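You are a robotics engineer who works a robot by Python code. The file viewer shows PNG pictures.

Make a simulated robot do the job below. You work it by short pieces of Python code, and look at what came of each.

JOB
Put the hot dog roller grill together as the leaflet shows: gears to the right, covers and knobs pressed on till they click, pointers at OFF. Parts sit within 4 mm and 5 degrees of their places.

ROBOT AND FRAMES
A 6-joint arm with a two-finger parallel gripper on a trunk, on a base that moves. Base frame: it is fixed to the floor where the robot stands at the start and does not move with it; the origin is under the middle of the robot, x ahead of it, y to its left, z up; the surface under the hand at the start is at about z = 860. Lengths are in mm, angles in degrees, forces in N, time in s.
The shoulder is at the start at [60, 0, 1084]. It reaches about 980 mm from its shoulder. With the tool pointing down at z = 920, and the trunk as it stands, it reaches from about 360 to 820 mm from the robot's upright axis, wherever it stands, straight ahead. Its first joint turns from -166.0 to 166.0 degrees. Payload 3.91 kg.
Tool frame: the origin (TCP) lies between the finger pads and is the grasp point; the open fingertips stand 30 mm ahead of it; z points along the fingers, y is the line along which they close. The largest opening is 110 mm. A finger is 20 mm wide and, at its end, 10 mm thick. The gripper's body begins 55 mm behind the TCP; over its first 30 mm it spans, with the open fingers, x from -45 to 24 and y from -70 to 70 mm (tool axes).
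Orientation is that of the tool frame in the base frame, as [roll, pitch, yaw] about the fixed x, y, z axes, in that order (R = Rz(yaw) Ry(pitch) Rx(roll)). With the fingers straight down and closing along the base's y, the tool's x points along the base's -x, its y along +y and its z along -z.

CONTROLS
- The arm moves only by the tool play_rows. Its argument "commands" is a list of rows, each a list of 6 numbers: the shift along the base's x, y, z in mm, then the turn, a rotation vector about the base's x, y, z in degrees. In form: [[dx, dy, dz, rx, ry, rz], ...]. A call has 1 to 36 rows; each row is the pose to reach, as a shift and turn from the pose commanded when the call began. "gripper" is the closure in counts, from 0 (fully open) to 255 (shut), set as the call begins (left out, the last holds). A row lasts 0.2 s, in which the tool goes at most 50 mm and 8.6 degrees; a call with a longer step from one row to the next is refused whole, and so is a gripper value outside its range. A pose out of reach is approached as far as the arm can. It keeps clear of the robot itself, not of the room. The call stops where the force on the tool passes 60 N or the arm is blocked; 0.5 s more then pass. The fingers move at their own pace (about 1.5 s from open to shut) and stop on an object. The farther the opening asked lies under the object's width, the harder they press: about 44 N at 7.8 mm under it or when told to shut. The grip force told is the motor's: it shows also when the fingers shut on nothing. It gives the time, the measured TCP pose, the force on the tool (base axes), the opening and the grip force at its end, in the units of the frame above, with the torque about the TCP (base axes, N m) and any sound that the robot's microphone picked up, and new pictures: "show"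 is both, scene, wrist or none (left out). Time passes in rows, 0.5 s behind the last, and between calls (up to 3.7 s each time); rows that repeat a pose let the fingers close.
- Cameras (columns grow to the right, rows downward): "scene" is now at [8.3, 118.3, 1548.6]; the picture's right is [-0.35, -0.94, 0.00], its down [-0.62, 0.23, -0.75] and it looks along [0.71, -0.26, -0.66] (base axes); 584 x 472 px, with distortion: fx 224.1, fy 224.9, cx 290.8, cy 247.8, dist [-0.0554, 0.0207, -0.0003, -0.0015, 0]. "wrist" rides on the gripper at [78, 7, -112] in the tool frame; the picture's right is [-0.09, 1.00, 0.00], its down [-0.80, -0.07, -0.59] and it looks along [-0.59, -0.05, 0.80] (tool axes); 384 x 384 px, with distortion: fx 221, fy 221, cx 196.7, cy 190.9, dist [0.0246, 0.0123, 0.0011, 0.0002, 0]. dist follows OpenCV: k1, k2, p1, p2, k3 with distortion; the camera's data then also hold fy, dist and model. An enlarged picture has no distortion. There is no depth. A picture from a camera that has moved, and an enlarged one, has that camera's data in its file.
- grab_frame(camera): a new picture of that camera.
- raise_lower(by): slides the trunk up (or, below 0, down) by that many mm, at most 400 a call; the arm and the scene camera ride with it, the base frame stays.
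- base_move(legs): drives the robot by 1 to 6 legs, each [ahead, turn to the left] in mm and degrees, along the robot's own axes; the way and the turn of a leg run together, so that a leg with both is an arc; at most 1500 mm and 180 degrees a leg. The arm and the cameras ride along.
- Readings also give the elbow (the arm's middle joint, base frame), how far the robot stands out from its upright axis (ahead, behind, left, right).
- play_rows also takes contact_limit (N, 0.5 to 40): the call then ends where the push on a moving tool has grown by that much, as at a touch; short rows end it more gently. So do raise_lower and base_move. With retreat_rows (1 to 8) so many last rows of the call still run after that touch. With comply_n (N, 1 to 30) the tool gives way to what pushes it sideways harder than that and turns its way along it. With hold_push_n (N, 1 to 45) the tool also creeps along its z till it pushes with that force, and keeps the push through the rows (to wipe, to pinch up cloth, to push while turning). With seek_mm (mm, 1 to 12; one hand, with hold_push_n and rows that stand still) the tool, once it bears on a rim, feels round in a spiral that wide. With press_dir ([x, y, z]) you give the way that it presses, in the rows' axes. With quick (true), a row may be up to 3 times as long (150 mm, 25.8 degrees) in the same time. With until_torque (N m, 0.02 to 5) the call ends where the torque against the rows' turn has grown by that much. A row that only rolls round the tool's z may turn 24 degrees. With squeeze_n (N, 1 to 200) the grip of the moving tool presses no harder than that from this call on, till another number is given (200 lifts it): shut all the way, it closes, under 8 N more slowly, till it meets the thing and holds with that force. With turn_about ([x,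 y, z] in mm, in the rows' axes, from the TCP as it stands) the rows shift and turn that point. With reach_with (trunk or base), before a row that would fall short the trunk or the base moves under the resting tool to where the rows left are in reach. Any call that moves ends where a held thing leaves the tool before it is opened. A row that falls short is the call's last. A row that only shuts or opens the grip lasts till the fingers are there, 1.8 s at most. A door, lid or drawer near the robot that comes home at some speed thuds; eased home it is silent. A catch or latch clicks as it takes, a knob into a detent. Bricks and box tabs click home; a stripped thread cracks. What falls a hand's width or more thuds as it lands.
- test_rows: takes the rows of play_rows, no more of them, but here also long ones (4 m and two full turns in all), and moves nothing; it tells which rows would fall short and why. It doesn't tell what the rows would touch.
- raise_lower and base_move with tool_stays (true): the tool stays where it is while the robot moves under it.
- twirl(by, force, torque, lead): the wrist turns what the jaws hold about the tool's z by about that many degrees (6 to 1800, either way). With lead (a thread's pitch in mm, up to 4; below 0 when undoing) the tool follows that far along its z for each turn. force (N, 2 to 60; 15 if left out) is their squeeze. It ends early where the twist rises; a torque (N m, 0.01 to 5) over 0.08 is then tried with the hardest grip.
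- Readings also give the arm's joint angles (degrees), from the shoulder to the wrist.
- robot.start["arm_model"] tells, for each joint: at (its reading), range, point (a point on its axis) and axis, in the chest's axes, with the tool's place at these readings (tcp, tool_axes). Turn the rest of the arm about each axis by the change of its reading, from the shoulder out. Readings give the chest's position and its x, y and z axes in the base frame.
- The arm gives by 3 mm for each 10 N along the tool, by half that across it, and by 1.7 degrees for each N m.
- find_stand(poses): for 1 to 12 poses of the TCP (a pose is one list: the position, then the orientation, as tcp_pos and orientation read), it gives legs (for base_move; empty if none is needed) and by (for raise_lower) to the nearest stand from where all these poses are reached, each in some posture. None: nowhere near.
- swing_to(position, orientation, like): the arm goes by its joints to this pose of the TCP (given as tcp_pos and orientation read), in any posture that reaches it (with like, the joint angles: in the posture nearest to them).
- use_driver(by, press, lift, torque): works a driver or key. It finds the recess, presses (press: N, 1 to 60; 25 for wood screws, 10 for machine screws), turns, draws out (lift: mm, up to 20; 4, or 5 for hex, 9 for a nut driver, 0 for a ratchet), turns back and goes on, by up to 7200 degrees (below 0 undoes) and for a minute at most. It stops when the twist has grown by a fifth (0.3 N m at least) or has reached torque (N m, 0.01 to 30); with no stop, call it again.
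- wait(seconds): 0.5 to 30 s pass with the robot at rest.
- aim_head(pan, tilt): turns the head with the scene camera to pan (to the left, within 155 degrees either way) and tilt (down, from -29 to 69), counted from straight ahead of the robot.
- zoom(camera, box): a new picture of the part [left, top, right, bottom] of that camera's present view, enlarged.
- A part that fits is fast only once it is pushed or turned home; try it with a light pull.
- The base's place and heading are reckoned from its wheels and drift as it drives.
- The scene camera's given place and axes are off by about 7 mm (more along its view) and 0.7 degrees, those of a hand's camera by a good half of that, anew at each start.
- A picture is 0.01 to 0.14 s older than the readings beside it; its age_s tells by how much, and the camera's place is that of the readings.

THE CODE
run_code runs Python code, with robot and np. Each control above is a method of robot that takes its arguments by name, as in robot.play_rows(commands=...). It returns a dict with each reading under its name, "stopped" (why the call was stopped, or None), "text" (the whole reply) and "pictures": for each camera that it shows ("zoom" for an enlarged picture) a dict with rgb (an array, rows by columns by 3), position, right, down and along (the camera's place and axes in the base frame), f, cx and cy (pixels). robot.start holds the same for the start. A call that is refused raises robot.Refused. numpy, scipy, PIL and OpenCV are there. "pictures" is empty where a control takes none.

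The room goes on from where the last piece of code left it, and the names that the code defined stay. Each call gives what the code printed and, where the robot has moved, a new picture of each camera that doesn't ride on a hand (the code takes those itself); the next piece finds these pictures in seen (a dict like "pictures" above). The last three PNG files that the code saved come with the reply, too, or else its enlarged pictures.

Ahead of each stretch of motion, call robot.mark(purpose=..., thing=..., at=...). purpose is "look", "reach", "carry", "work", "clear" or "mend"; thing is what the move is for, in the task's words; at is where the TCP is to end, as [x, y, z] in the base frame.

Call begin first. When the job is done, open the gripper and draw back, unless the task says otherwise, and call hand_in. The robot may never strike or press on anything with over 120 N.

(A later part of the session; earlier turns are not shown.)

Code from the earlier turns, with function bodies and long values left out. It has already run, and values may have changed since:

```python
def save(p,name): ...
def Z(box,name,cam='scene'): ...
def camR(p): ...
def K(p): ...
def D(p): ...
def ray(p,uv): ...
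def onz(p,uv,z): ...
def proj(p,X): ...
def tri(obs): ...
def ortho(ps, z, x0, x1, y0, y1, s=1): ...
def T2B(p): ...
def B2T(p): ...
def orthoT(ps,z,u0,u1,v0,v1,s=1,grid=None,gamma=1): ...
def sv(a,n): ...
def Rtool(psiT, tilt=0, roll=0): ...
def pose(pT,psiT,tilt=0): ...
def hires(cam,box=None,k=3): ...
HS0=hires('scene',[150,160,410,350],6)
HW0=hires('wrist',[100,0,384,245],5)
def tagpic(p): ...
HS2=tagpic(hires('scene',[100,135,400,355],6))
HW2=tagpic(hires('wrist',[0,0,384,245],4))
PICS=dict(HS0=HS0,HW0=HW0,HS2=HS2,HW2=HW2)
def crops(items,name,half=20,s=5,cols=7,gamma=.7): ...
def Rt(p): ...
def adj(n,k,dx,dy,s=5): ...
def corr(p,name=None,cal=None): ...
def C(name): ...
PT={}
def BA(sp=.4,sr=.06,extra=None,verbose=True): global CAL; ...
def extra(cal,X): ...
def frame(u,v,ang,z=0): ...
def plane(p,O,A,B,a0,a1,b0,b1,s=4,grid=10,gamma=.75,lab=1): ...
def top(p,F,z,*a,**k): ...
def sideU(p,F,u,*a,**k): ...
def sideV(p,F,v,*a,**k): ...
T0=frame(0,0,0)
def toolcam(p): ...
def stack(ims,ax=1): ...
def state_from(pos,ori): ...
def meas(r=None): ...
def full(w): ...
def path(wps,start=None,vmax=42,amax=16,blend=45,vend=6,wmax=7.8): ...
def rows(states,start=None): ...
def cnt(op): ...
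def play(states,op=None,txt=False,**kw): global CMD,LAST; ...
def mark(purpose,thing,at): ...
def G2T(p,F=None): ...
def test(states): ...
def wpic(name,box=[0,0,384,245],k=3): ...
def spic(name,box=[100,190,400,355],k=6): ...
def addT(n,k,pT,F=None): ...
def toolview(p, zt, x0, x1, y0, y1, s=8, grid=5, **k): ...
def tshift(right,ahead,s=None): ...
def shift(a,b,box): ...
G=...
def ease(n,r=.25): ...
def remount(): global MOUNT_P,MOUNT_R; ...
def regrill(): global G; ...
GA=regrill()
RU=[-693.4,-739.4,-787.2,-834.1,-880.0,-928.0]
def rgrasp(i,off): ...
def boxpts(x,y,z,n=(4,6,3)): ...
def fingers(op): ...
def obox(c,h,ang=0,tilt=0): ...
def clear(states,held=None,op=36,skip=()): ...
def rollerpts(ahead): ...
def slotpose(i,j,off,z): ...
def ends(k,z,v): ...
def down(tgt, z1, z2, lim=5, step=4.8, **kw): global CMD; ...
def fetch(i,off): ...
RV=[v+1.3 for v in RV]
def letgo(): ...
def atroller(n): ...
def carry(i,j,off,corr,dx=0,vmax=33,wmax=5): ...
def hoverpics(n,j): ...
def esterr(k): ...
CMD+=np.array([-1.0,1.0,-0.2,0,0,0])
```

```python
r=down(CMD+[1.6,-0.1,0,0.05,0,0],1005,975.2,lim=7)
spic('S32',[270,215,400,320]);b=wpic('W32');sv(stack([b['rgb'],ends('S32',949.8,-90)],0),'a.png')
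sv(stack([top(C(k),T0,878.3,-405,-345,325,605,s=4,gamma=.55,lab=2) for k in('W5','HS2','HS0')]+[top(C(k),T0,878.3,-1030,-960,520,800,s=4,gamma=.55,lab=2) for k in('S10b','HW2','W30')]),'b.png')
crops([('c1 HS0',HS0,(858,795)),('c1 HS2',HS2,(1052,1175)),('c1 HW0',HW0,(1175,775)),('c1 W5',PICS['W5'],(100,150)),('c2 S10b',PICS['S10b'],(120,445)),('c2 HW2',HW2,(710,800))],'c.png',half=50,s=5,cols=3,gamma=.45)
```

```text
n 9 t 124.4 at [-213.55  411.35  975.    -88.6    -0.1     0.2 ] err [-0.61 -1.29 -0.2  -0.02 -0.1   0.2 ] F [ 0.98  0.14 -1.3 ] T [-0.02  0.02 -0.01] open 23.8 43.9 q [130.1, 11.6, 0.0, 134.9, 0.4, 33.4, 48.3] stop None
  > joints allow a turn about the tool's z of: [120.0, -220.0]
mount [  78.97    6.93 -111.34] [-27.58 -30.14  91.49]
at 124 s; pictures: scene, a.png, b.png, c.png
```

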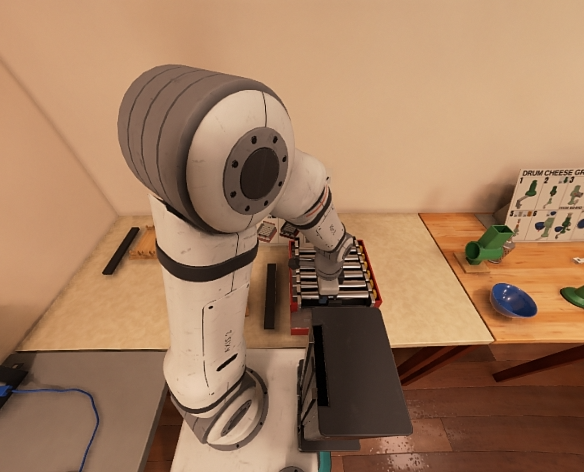

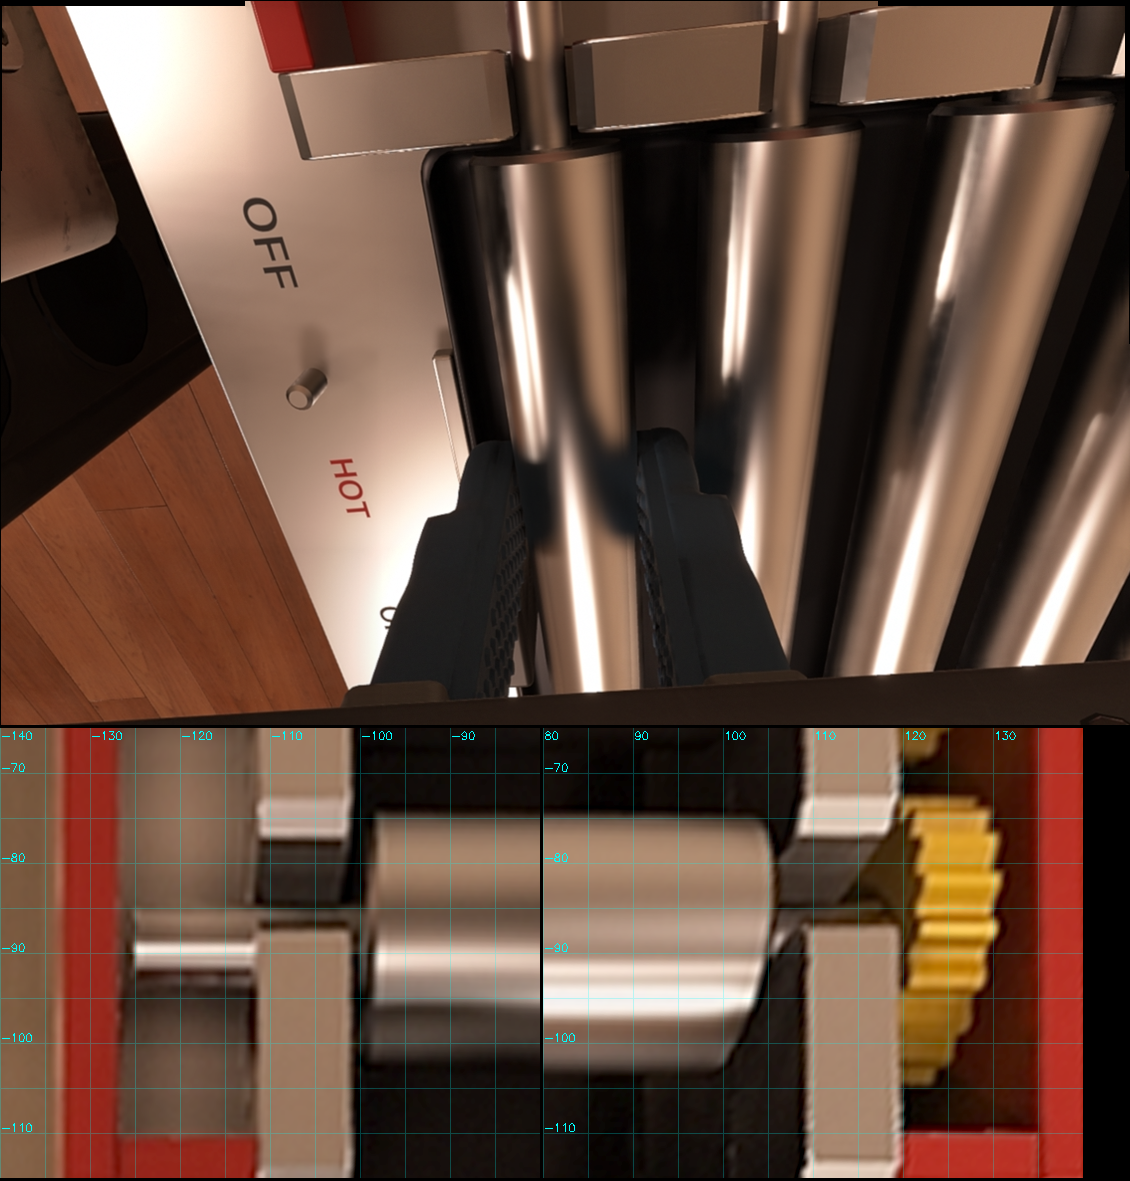

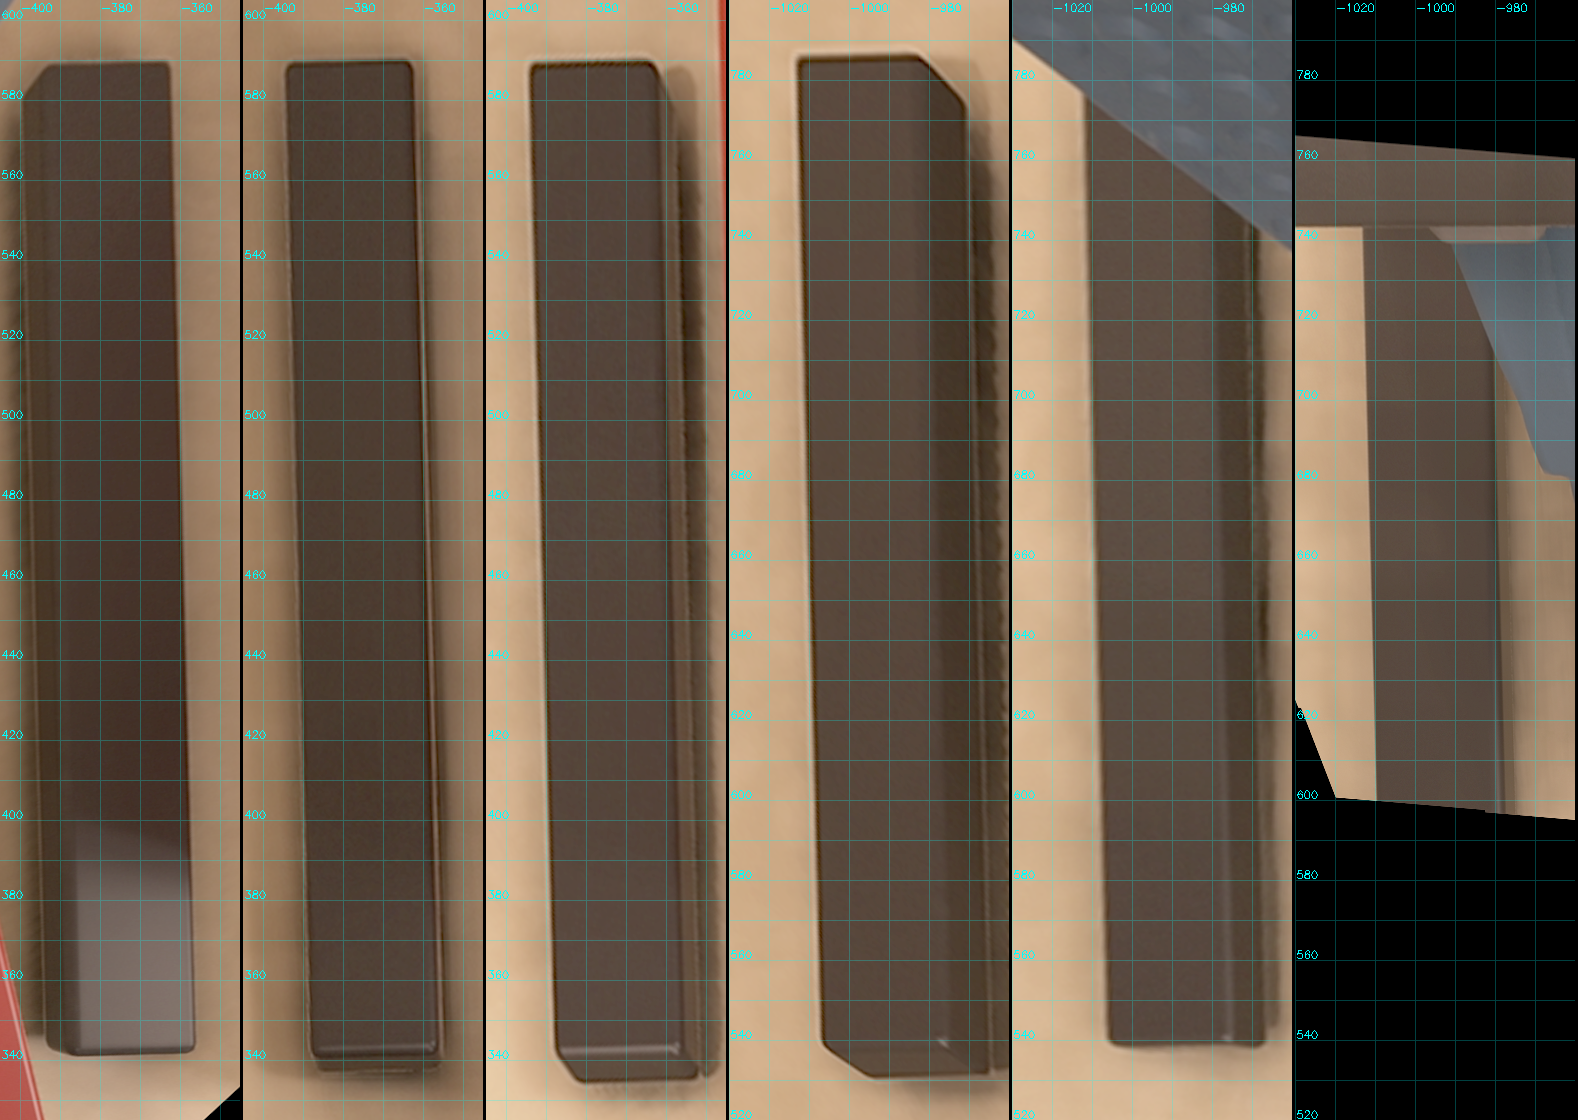

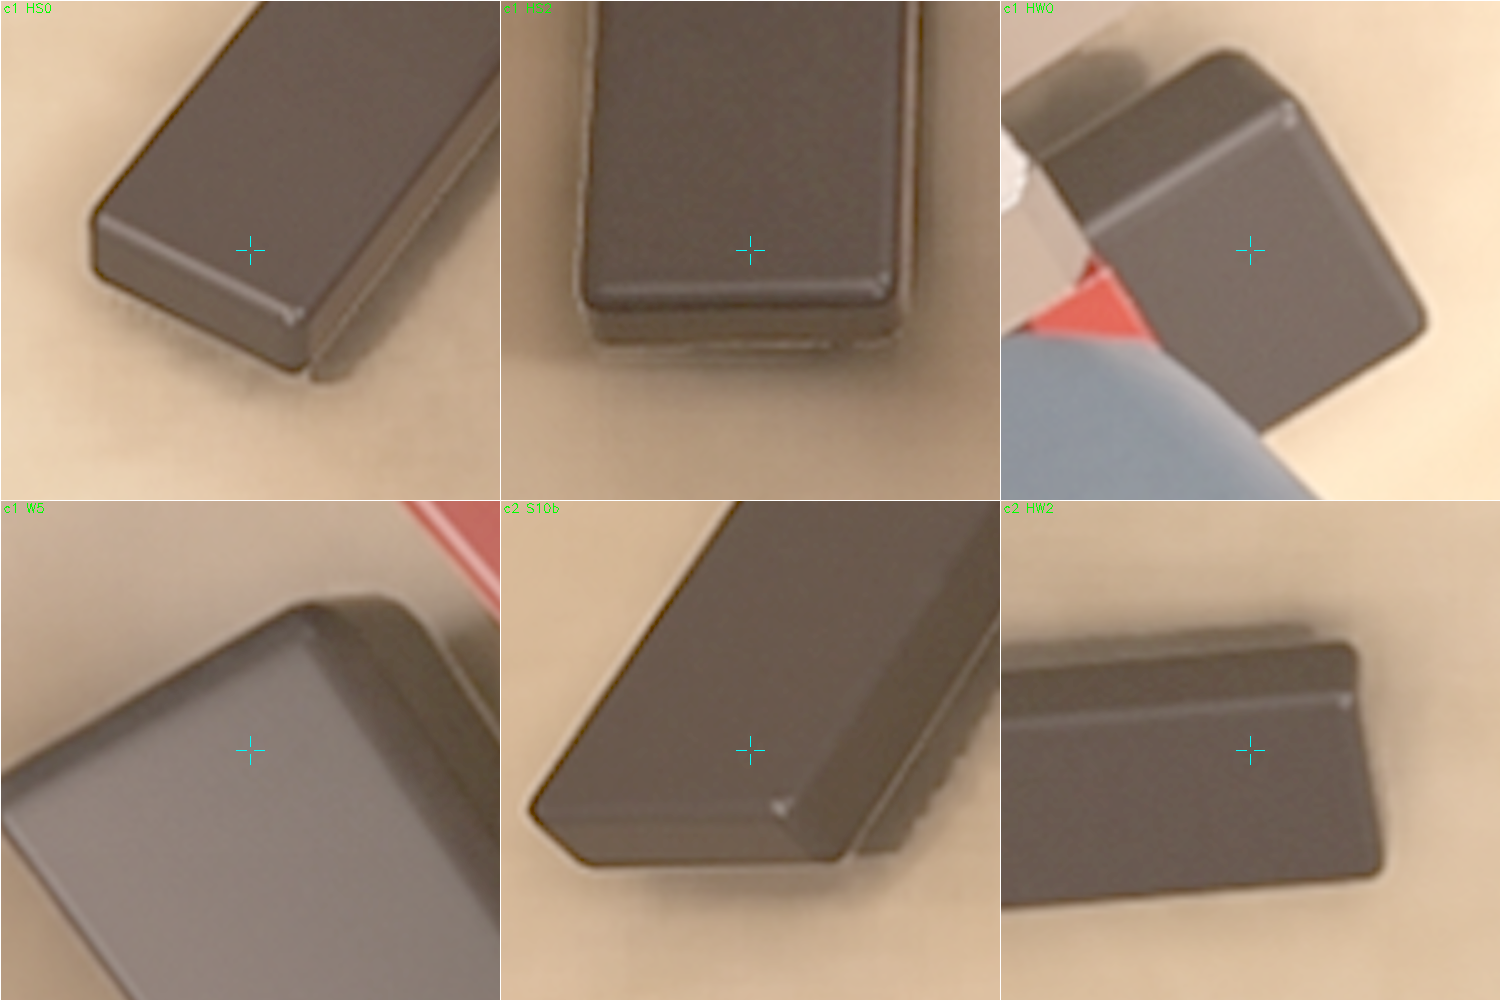

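```python
n=np.cross(PT['lfBR']-PT['lfBL'],PT['lfTL']-PT['lfBL']);a=(PT['lk2']-PT['lk1']);a=np.array([np.cos(np.radians(1.5)),np.sin(np.radians(1.5)),0]);n/=np.linalg.norm(n);b=np.cross(n,a)
O=T2B((PT['lk1']+PT['lk2'])/2);sc=np.linalg.norm(PT['lk2']-PT['lk1'])/110;print(sc)
sv(stack([plane(C(k),O+T2B(b)*sc*152.5,T2B(a)*sc,T2B(b)*sc,-160,160,-190,170,s=2.4,grid=10,lab=2,gamma=.6) for k in('W10','HW0')]),'a.png')
sv(stack([plane(C(k),O+T2B(b)*sc*152.5,T2B(a)*sc,T2B(b)*sc,-150,150,-190,-70,s=5,grid=10,lab=1,gamma=.6) for k in('W10','W12')],0),'b.png')
crops([('4',HS2,(1335,380)),('4i',HS2,(1385,300))],'c.png',half=75,s=5,cols=2,gamma=.6)
```

```text
0.3067511126400943
at 124 s; pictures: a.png, b.png, c.png
```

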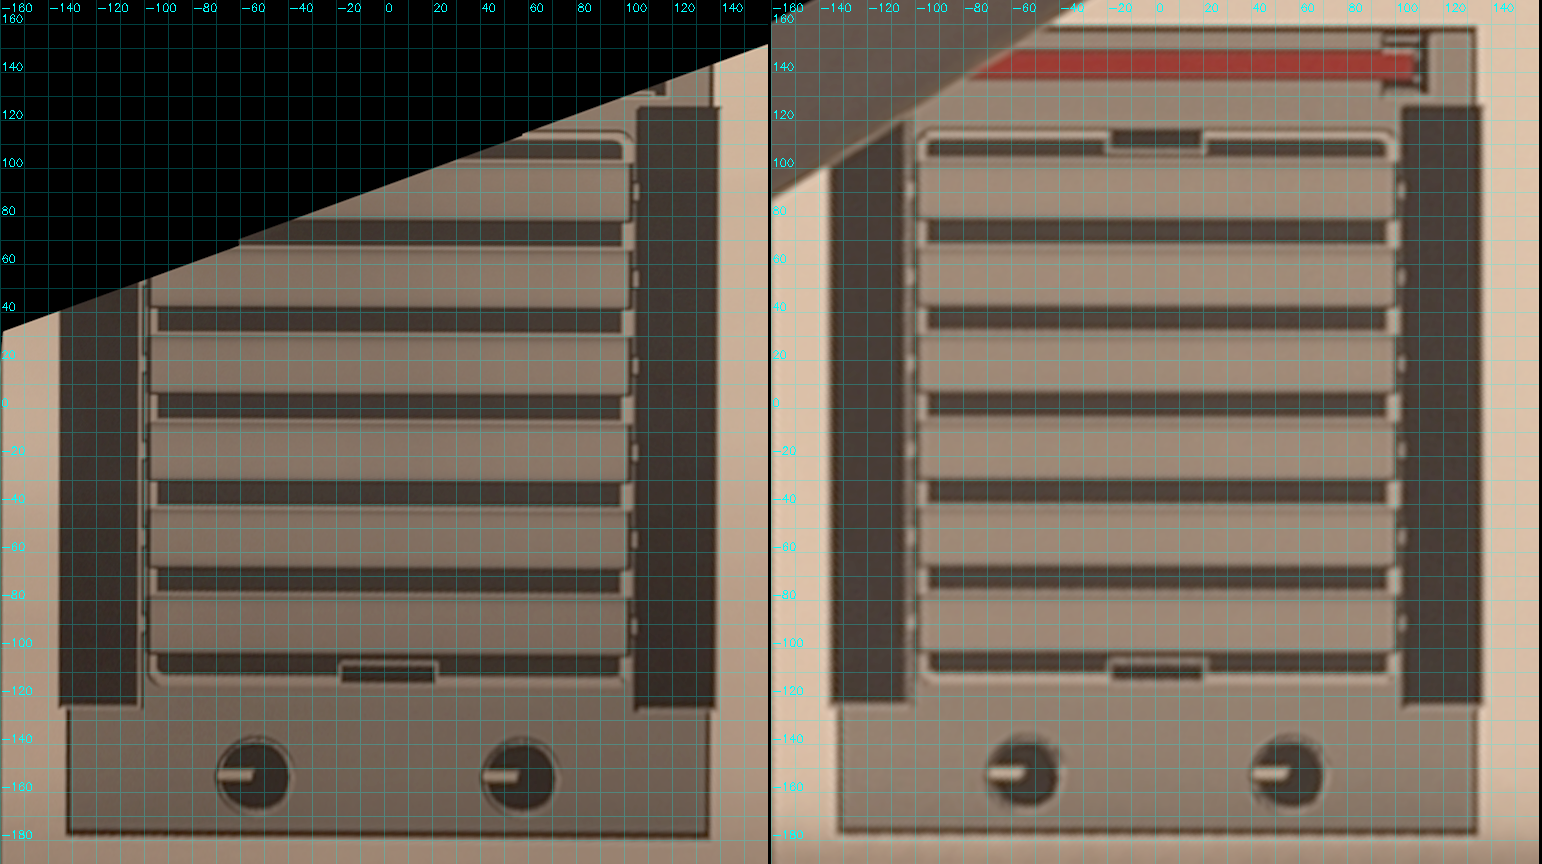

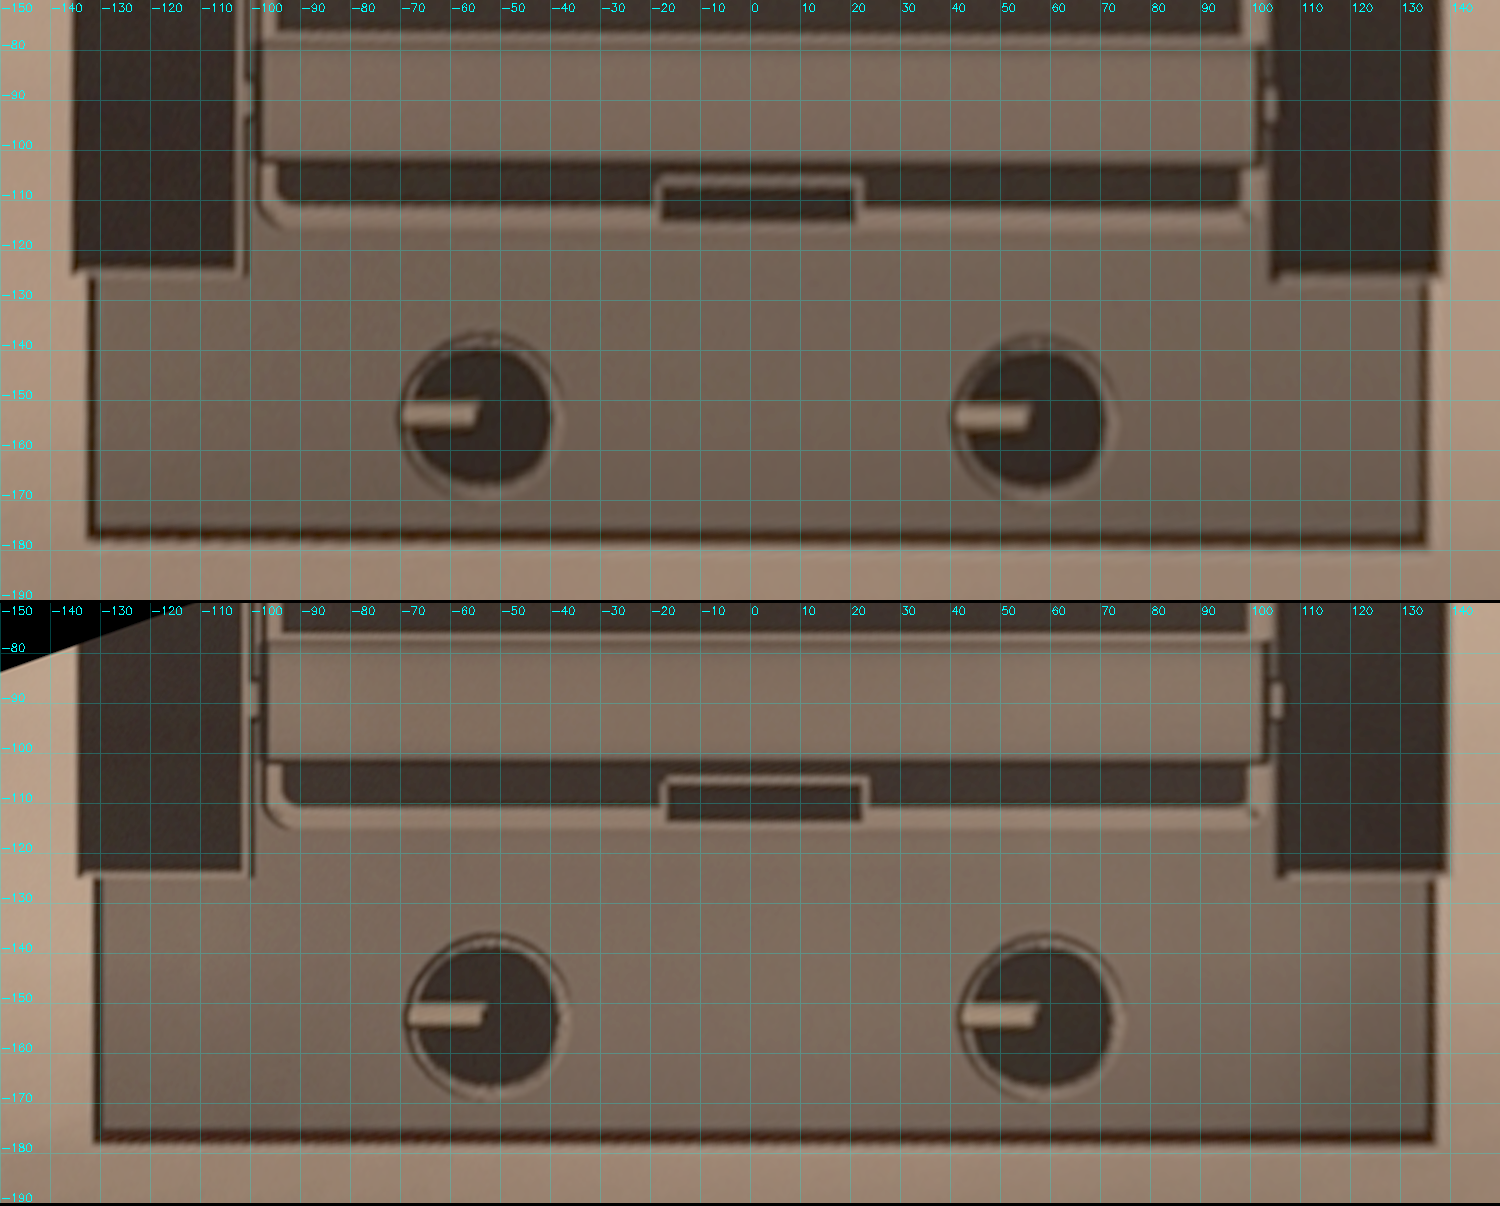

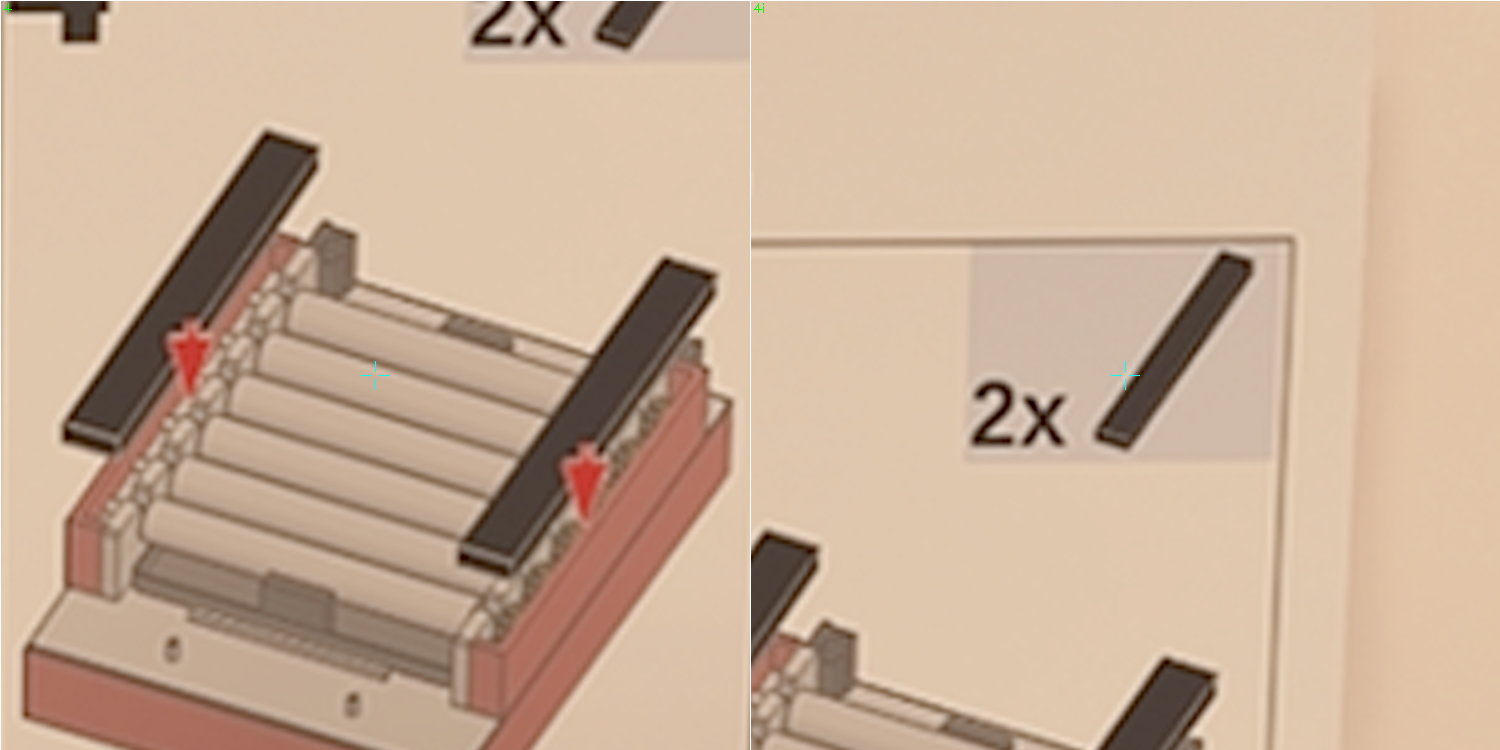

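```python
letgo()
c1=np.array([-375.2,465.7,898,1.4,0,0])
mark('reach','cover',c1)
st=path([[CMD[0],CMD[1],1030,CMD[3]],[c1[0],c1[1],1030,c1[3]],[c1[0],c1[1],968,c1[3]]],blend=[35,35])
clear(st[2:],None,30)
r=play(st)
b=wpic('W33');print(esterr('W33'));save(b,'a.png');sv(toolview(b,968-878.4,-50,50,-85,135,s=5,gamma=.55,lab=2),'b.png')
save(spic('S33',[270,215,400,320]),'c.png')
```

```text
n 1 t 125.2 at [-212.45  409.64  975.6   -88.6    -0.1     0.2 ] err [ 0.49 -1.99 -0.1  -0.02 -0.1   0.2 ] F [ 0.28 -0.46 -0.2 ] T [0.04 0.03 0.01] open 30.8 0.1 q [130.3, 11.4, 0.0, 135.0, 0.4, 33.5, 48.1] stop None
  > joints allow a turn about the tool's z of: [120.0, -220.0]
rows 15 clearance {'leaflet': 228, 'guard': 49, 'grill': -8, 'column': 93, 'wall': 370, 'wallL': 664}
n 17 t 129.0 at [-375.17  464.39  968.6     1.3    -0.     -0.2 ] err [ 0.03 -1.31  0.6  -0.1  -0.   -0.2 ] F [-0.82 -0.76  0.4 ] T [-0.02 -0.01  0.02] open 30.8 0.0 q [101.1, 10.2, 0.0, 138.8, -0.4, 31.0, -11.9] stop None
  > joints allow a turn about the tool's z of: [180.0, -160.0]
mount [  77.39    8.1  -111.73] [-27.65 -30.06  91.47]
[-0.73 -0.82  0.75 -0.07 -0.   -0.17]
at 129 s; pictures: scene, a.png, b.png, c.png
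```

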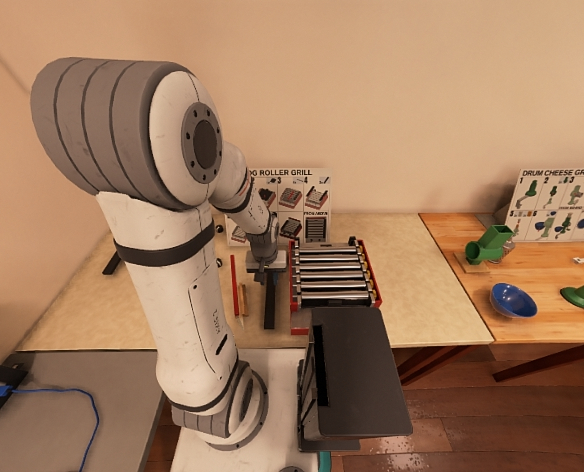

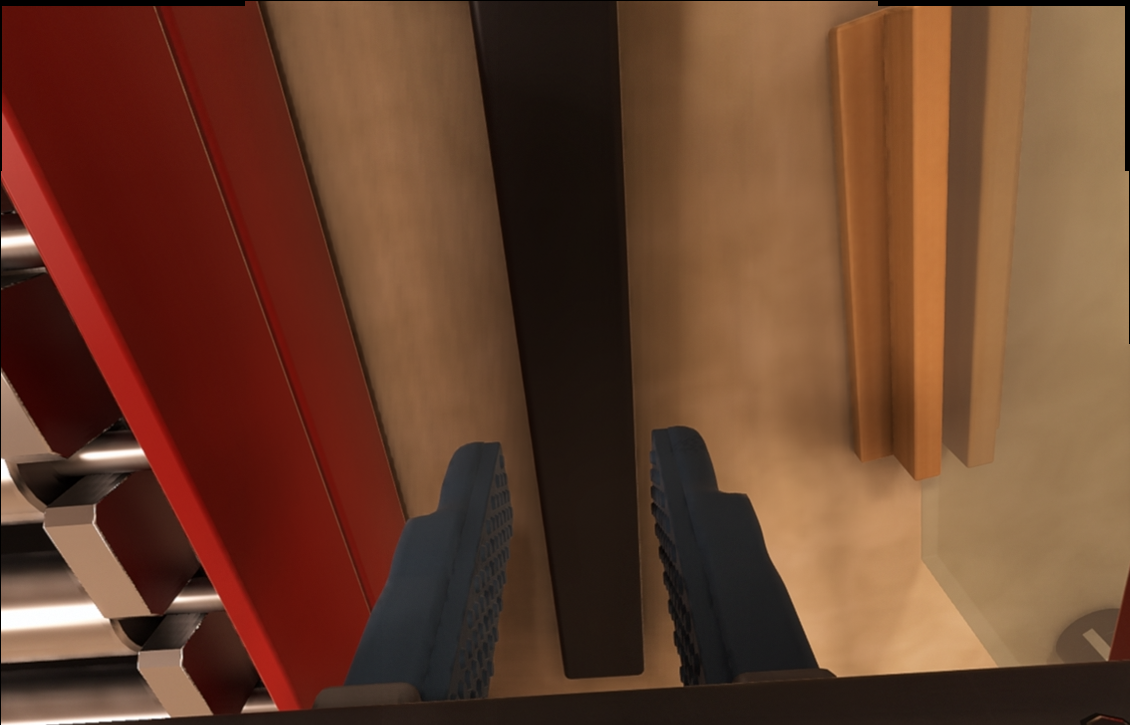

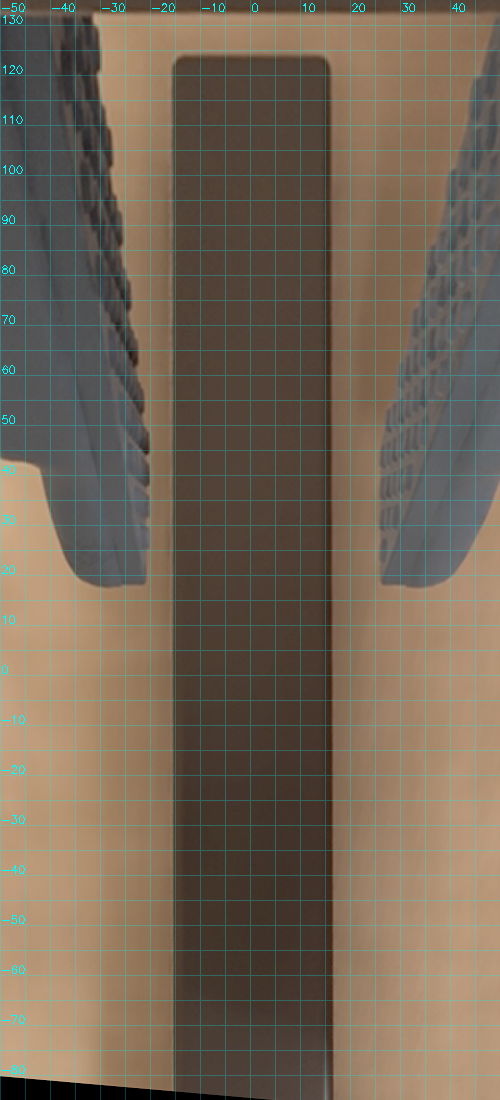

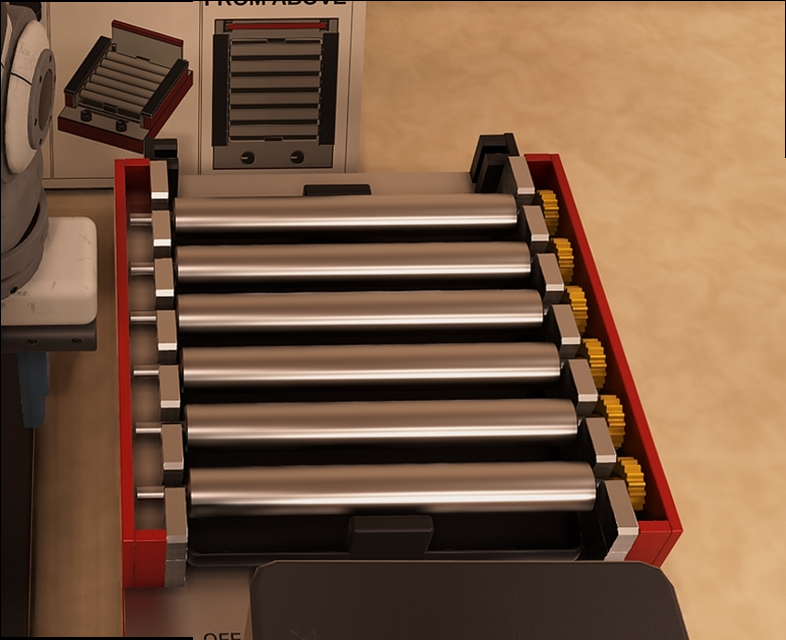

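```python
BODY=np.vstack([boxpts((-27,24),(-55,55),(-85,-55),(5,10,2)),boxpts((-50,45),(-56,56),(-240,-85),(5,6,6)),boxpts((55,102),(-15,30),(-140,-90),(3,3,3))])
r=play(path([c1+[0.2,-0.2,0,0,0,0]],amax=9,vend=4),op=46);assert not r['stopped']
r=play([CMD],op=0);assert 29<r['opening']<33
a=wpic('W34');print(esterr('W34'));spic('S34',[240,225,340,340])
pL=np.r_[G2T([-120.6,0,1020]),GA,0,0]
mark('carry','cover',[pL[0],pL[1],1000])
COV=boxpts((-125,125),(-16,16),(19,39),(26,2,2))
st=path([[CMD[0],CMD[1],1030,CMD[3]],pL+[0,0,10,0,0,0],pL],vmax=28,amax=9,blend=[28,12])
if clear(st,COV,31)>5: r=play(st)
b=wpic('W35');print(esterr('W35'));spic('S35',[240,215,340,330])
sv(stack([a['rgb'],b['rgb']],0),'a.png');sv(stack([PICS['S34']['rgb'],PICS['S35']['rgb']]),'b.png')
```

```text
n 6 t 130.6 at [-375.75  464.45  897.1     1.3    -0.1    -0.2 ] err [-0.75 -1.05 -0.9  -0.1  -0.1  -0.2 ] F [ 0.2 -0.4 -0.1] T [ 0.02 -0.01 -0.01] open 45.6 0.1 q [101.2, 21.4, 0.0, 140.7, -0.6, 17.9, -11.8] stop None
  > joints allow a turn about the tool's z of: [180.0, -160.0]
n 1 t 131.6 at [-376.01  464.77  898.1     1.3    -0.     -0.2 ] err [-1.01 -0.73  0.1  -0.1  -0.   -0.2 ] F [-0.5  0.5  0. ] T [ 0.03  0.01 -0.04] open 31.9 43.4 q [101.3, 21.3, 0.0, 140.7, -0.5, 18.0, -11.9] stop None
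  > mean force: [0.25, -0.23, 0.2]
  > joints allow a turn about the tool's z of: [180.0, -160.0]
mount [  79.41    6.52 -111.42] [-27.56 -30.06  91.56]
[-0.86 -1.29  0.05 -0.11 -0.04 -0.19]
rows 11 clearance {'leaflet': 101, 'guard': 35, 'grill': 8, 'column': 115, 'wall': 269, 'wallL': 678}
n 11 t 134.2 at [-299.97  498.88 1020.1     1.3    -0.     -0.2 ] err [-1.   -1.86  0.1  -0.07 -0.   -0.2 ] F [-0.18 -0.24 -0.8 ] T [-0.02  0.   -0.01] open 31.9 43.7 q [111.4, 10.0, 0.0, 127.3, -0.2, 42.7, -22.3] stop None
  > joints allow a turn about the tool's z of: [190.0, -150.0]
mount [  77.75    5.07 -111.12] [-27.62 -30.03  91.38]
[-0.27 -1.54 -0.07  0.01 -0.02 -0.19]
at 134 s; pictures: scene, a.png, b.png
```

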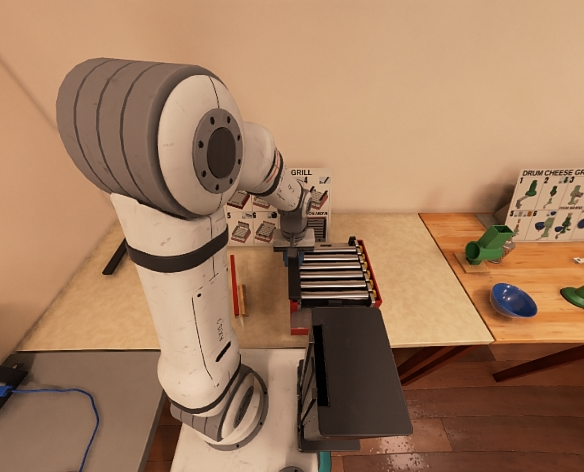

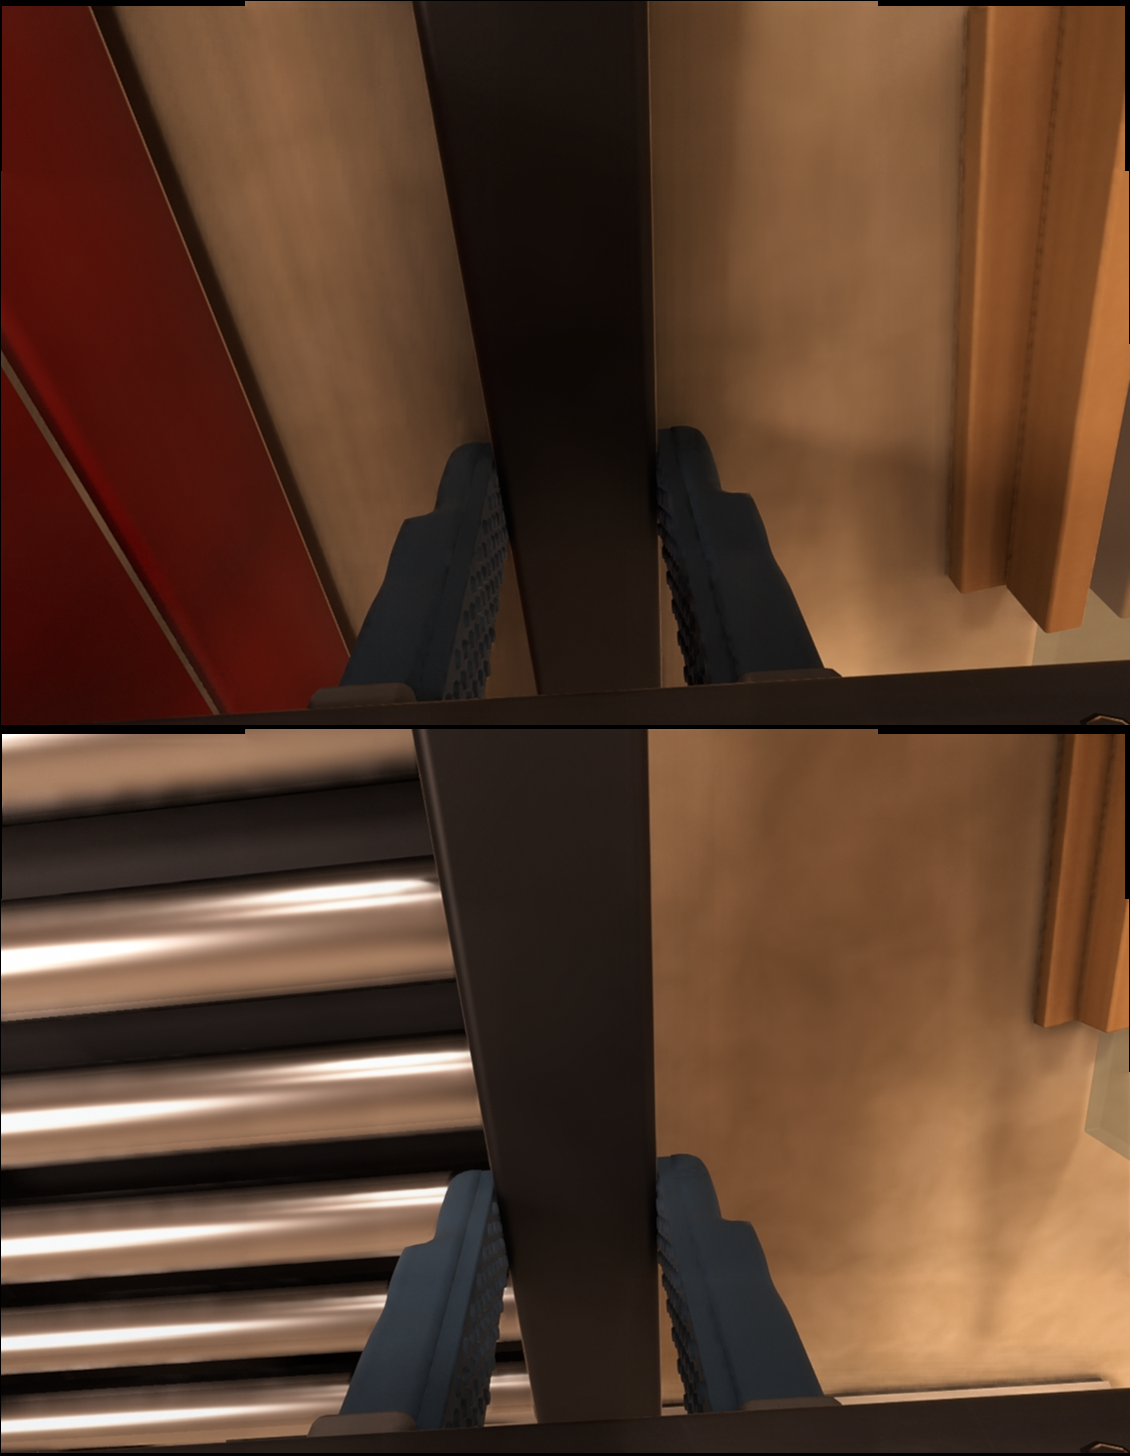

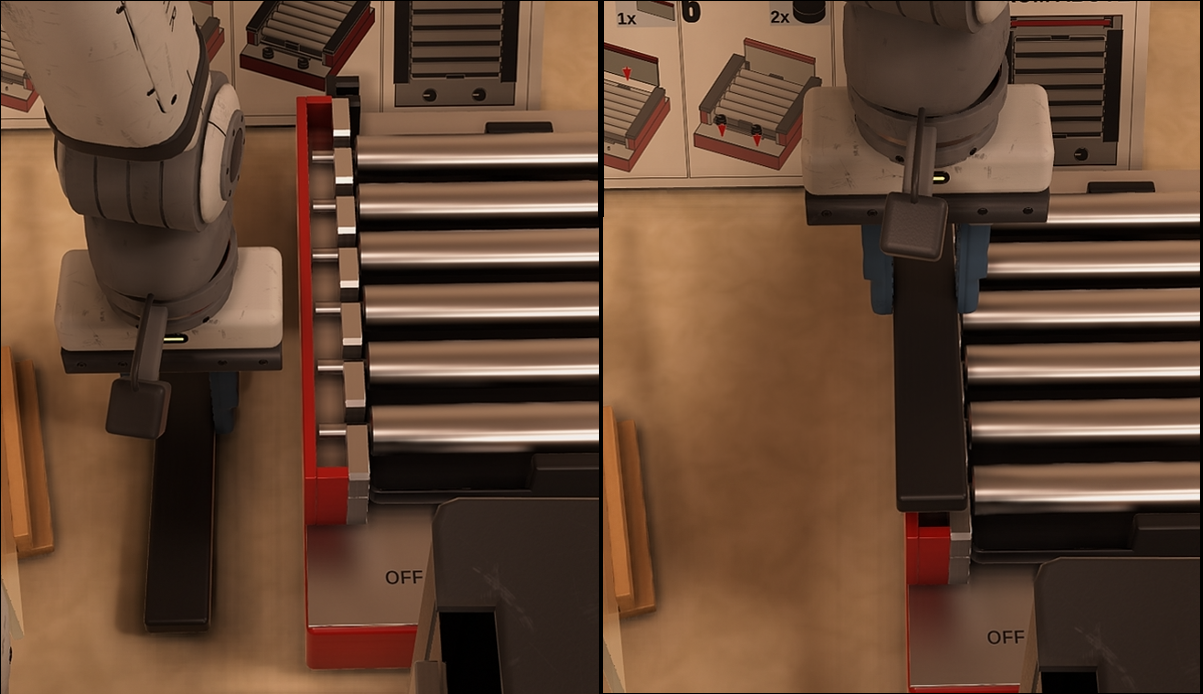

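```python
sv(stack([top(C('S35'),G,1000.4,-145,-95,-150,0,s=7,grid=5,lab=2,gamma=.5),top(C('S35'),G,966.4,-145,-95,-150,0,s=7,grid=5,lab=2,gamma=.5),top(C('S34'),frame(-375.2,465.7,1.4),878.4,-25,25,-150,0,s=7,grid=5,lab=2,gamma=.5)]),'a.png')
```

```text
at 134 s; pictures: a.png
```

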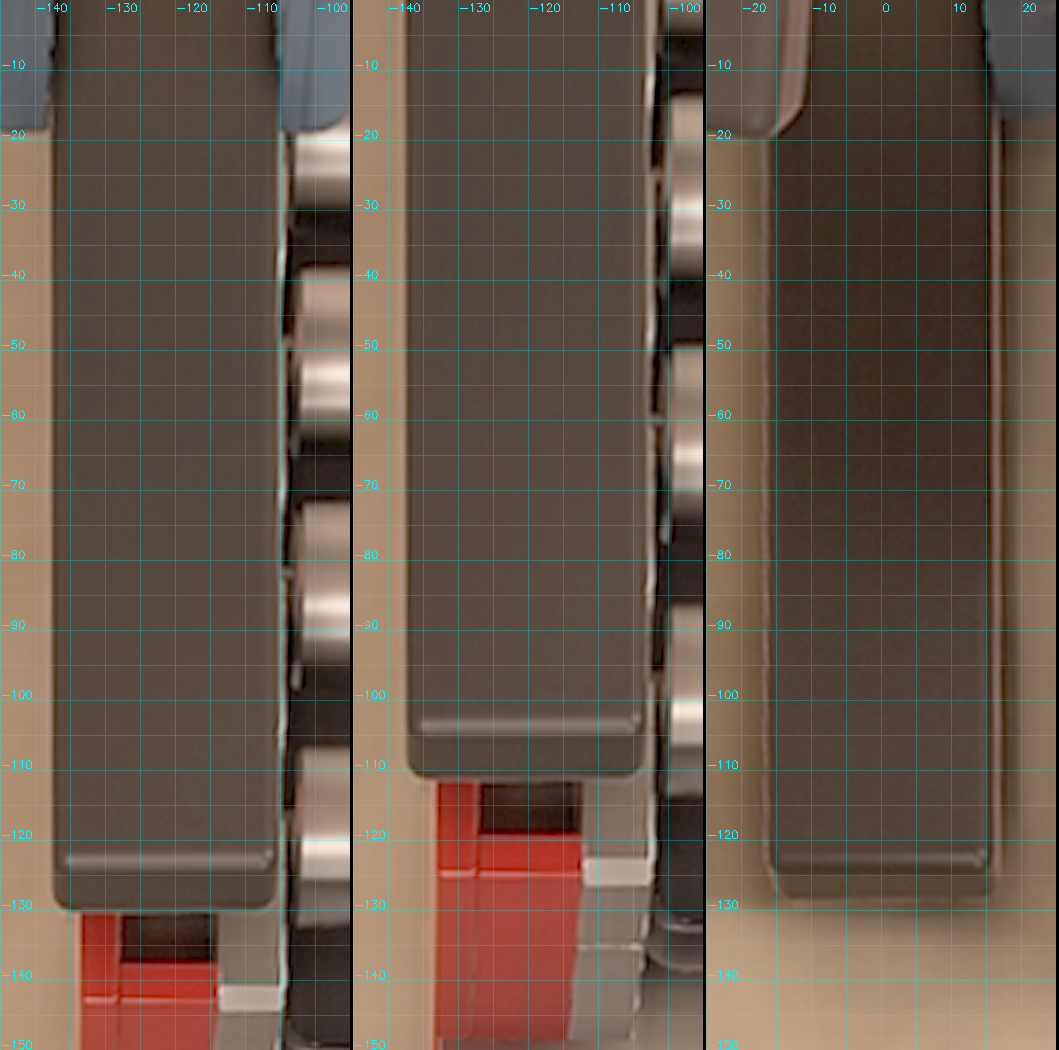

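```python
r=down(CMD+[1.6,0.2,0,0.05,0,0],1014,997,lim=6,step=3)
spic('S36',[240,215,340,330]);b=wpic('W36');print(esterr('W36'))
zt=meas()[2]-19.6
sv(stack([top(C('S36'),G,zt,-145,-95,-150,0,s=7,grid=5,lab=2,gamma=.5),sideV(C('S36'),G,-124.5,-145,-95,940,1000,s=8,grid=5,lab=2,gamma=.5)]),'a.png')
```

```text
n 9 t 136.7 at [-297.35  499.54 1002.5     1.3     1.      0.  ] err [ 0.02 -1.4   5.5  -0.12  1.    0.  ] F [-0.3 -1.4  1.3] T [ 0.19 -0.02  0.02] open 31.9 43.9 q [111.9, 11.7, 0.0, 128.5, 0.5, 38.9, -23.4] stop stopped in row 9: the force on the tool changed by as much as was asked; the commanded pose now lies on the row's line, as far along as the tool got
  > joints allow a turn about the tool's z of: [190.0, -150.0]
  > stopped in row 9: the force on the tool changed by as much as was asked; the commanded pose now lies on the row's line, as far along as the tool got
mount [  77.04    7.09 -113.36] [-27.73 -30.2   91.36]
[-0.22 -0.61  1.08 -0.05  1.07 -0.01]
at 137 s; pictures: scene, a.png
```

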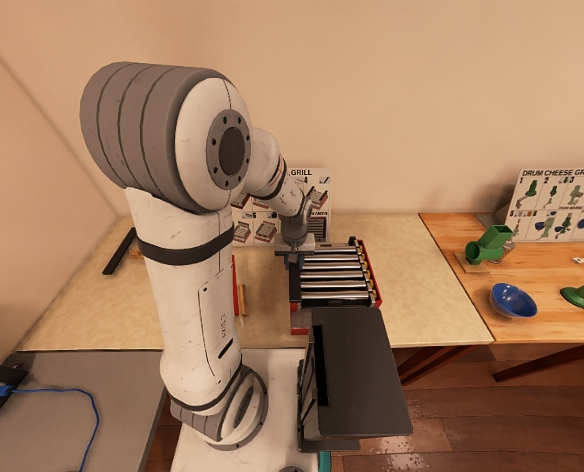

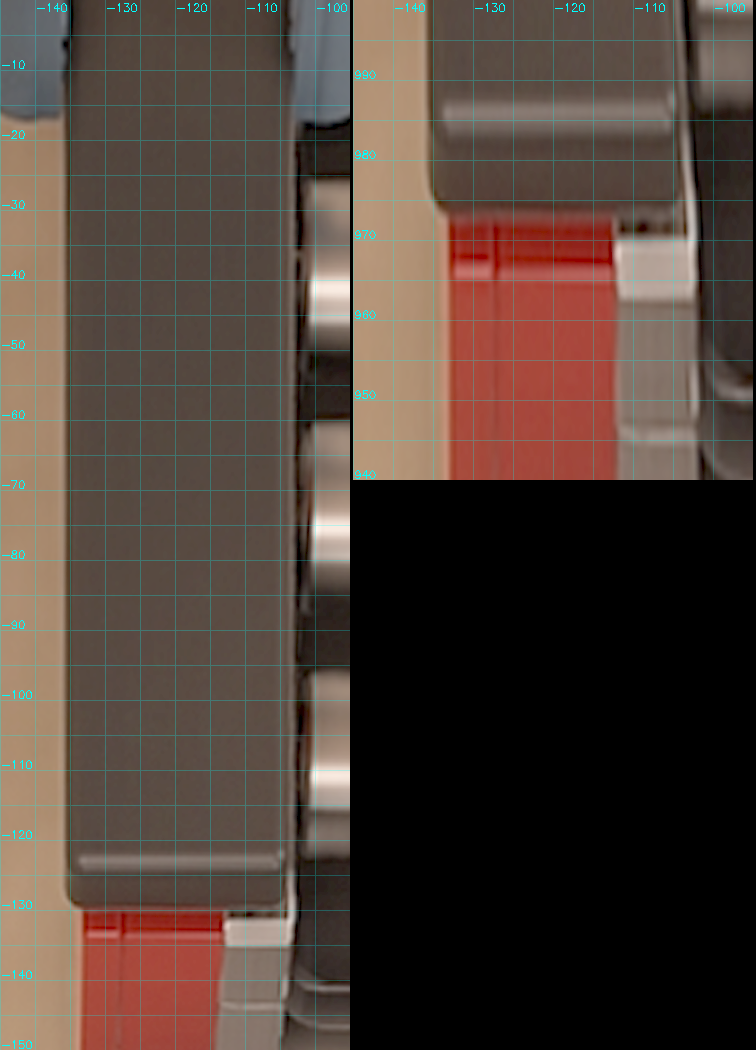

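```python
sv(stack([top(C('S33'),G,966.4,-145,-95,-135,135,s=4.5,grid=5,lab=2,gamma=.6),top(C('S36'),G,983,-145,-95,-135,135,s=4.5,grid=5,lab=2,gamma=.5),top(C('W36'),G,983.5,-145,-75,-135,135,s=4.5,grid=5,lab=2,gamma=.5),
  toolview(PICS['W34'],19.6,-25,25,-135,135,s=4.5,lab=2,gamma=.5),toolview(PICS['W36'],19.6,-25,25,-135,135,s=4.5,lab=2,gamma=.5),top(C('HW0'),G,966.4,95,145,-135,135,s=4.5,grid=5,lab=2,gamma=.5)]),'a.png')
sv(stack([toolview(PICS['W35'],1020-949.8,10,110,-85,110,s=5,lab=2),toolview(PICS['W36'],1003.3-949.8,10,110,-85,110,s=5,lab=2)]),'b.png')
```

```text
at 137 s; pictures: a.png, b.png
```

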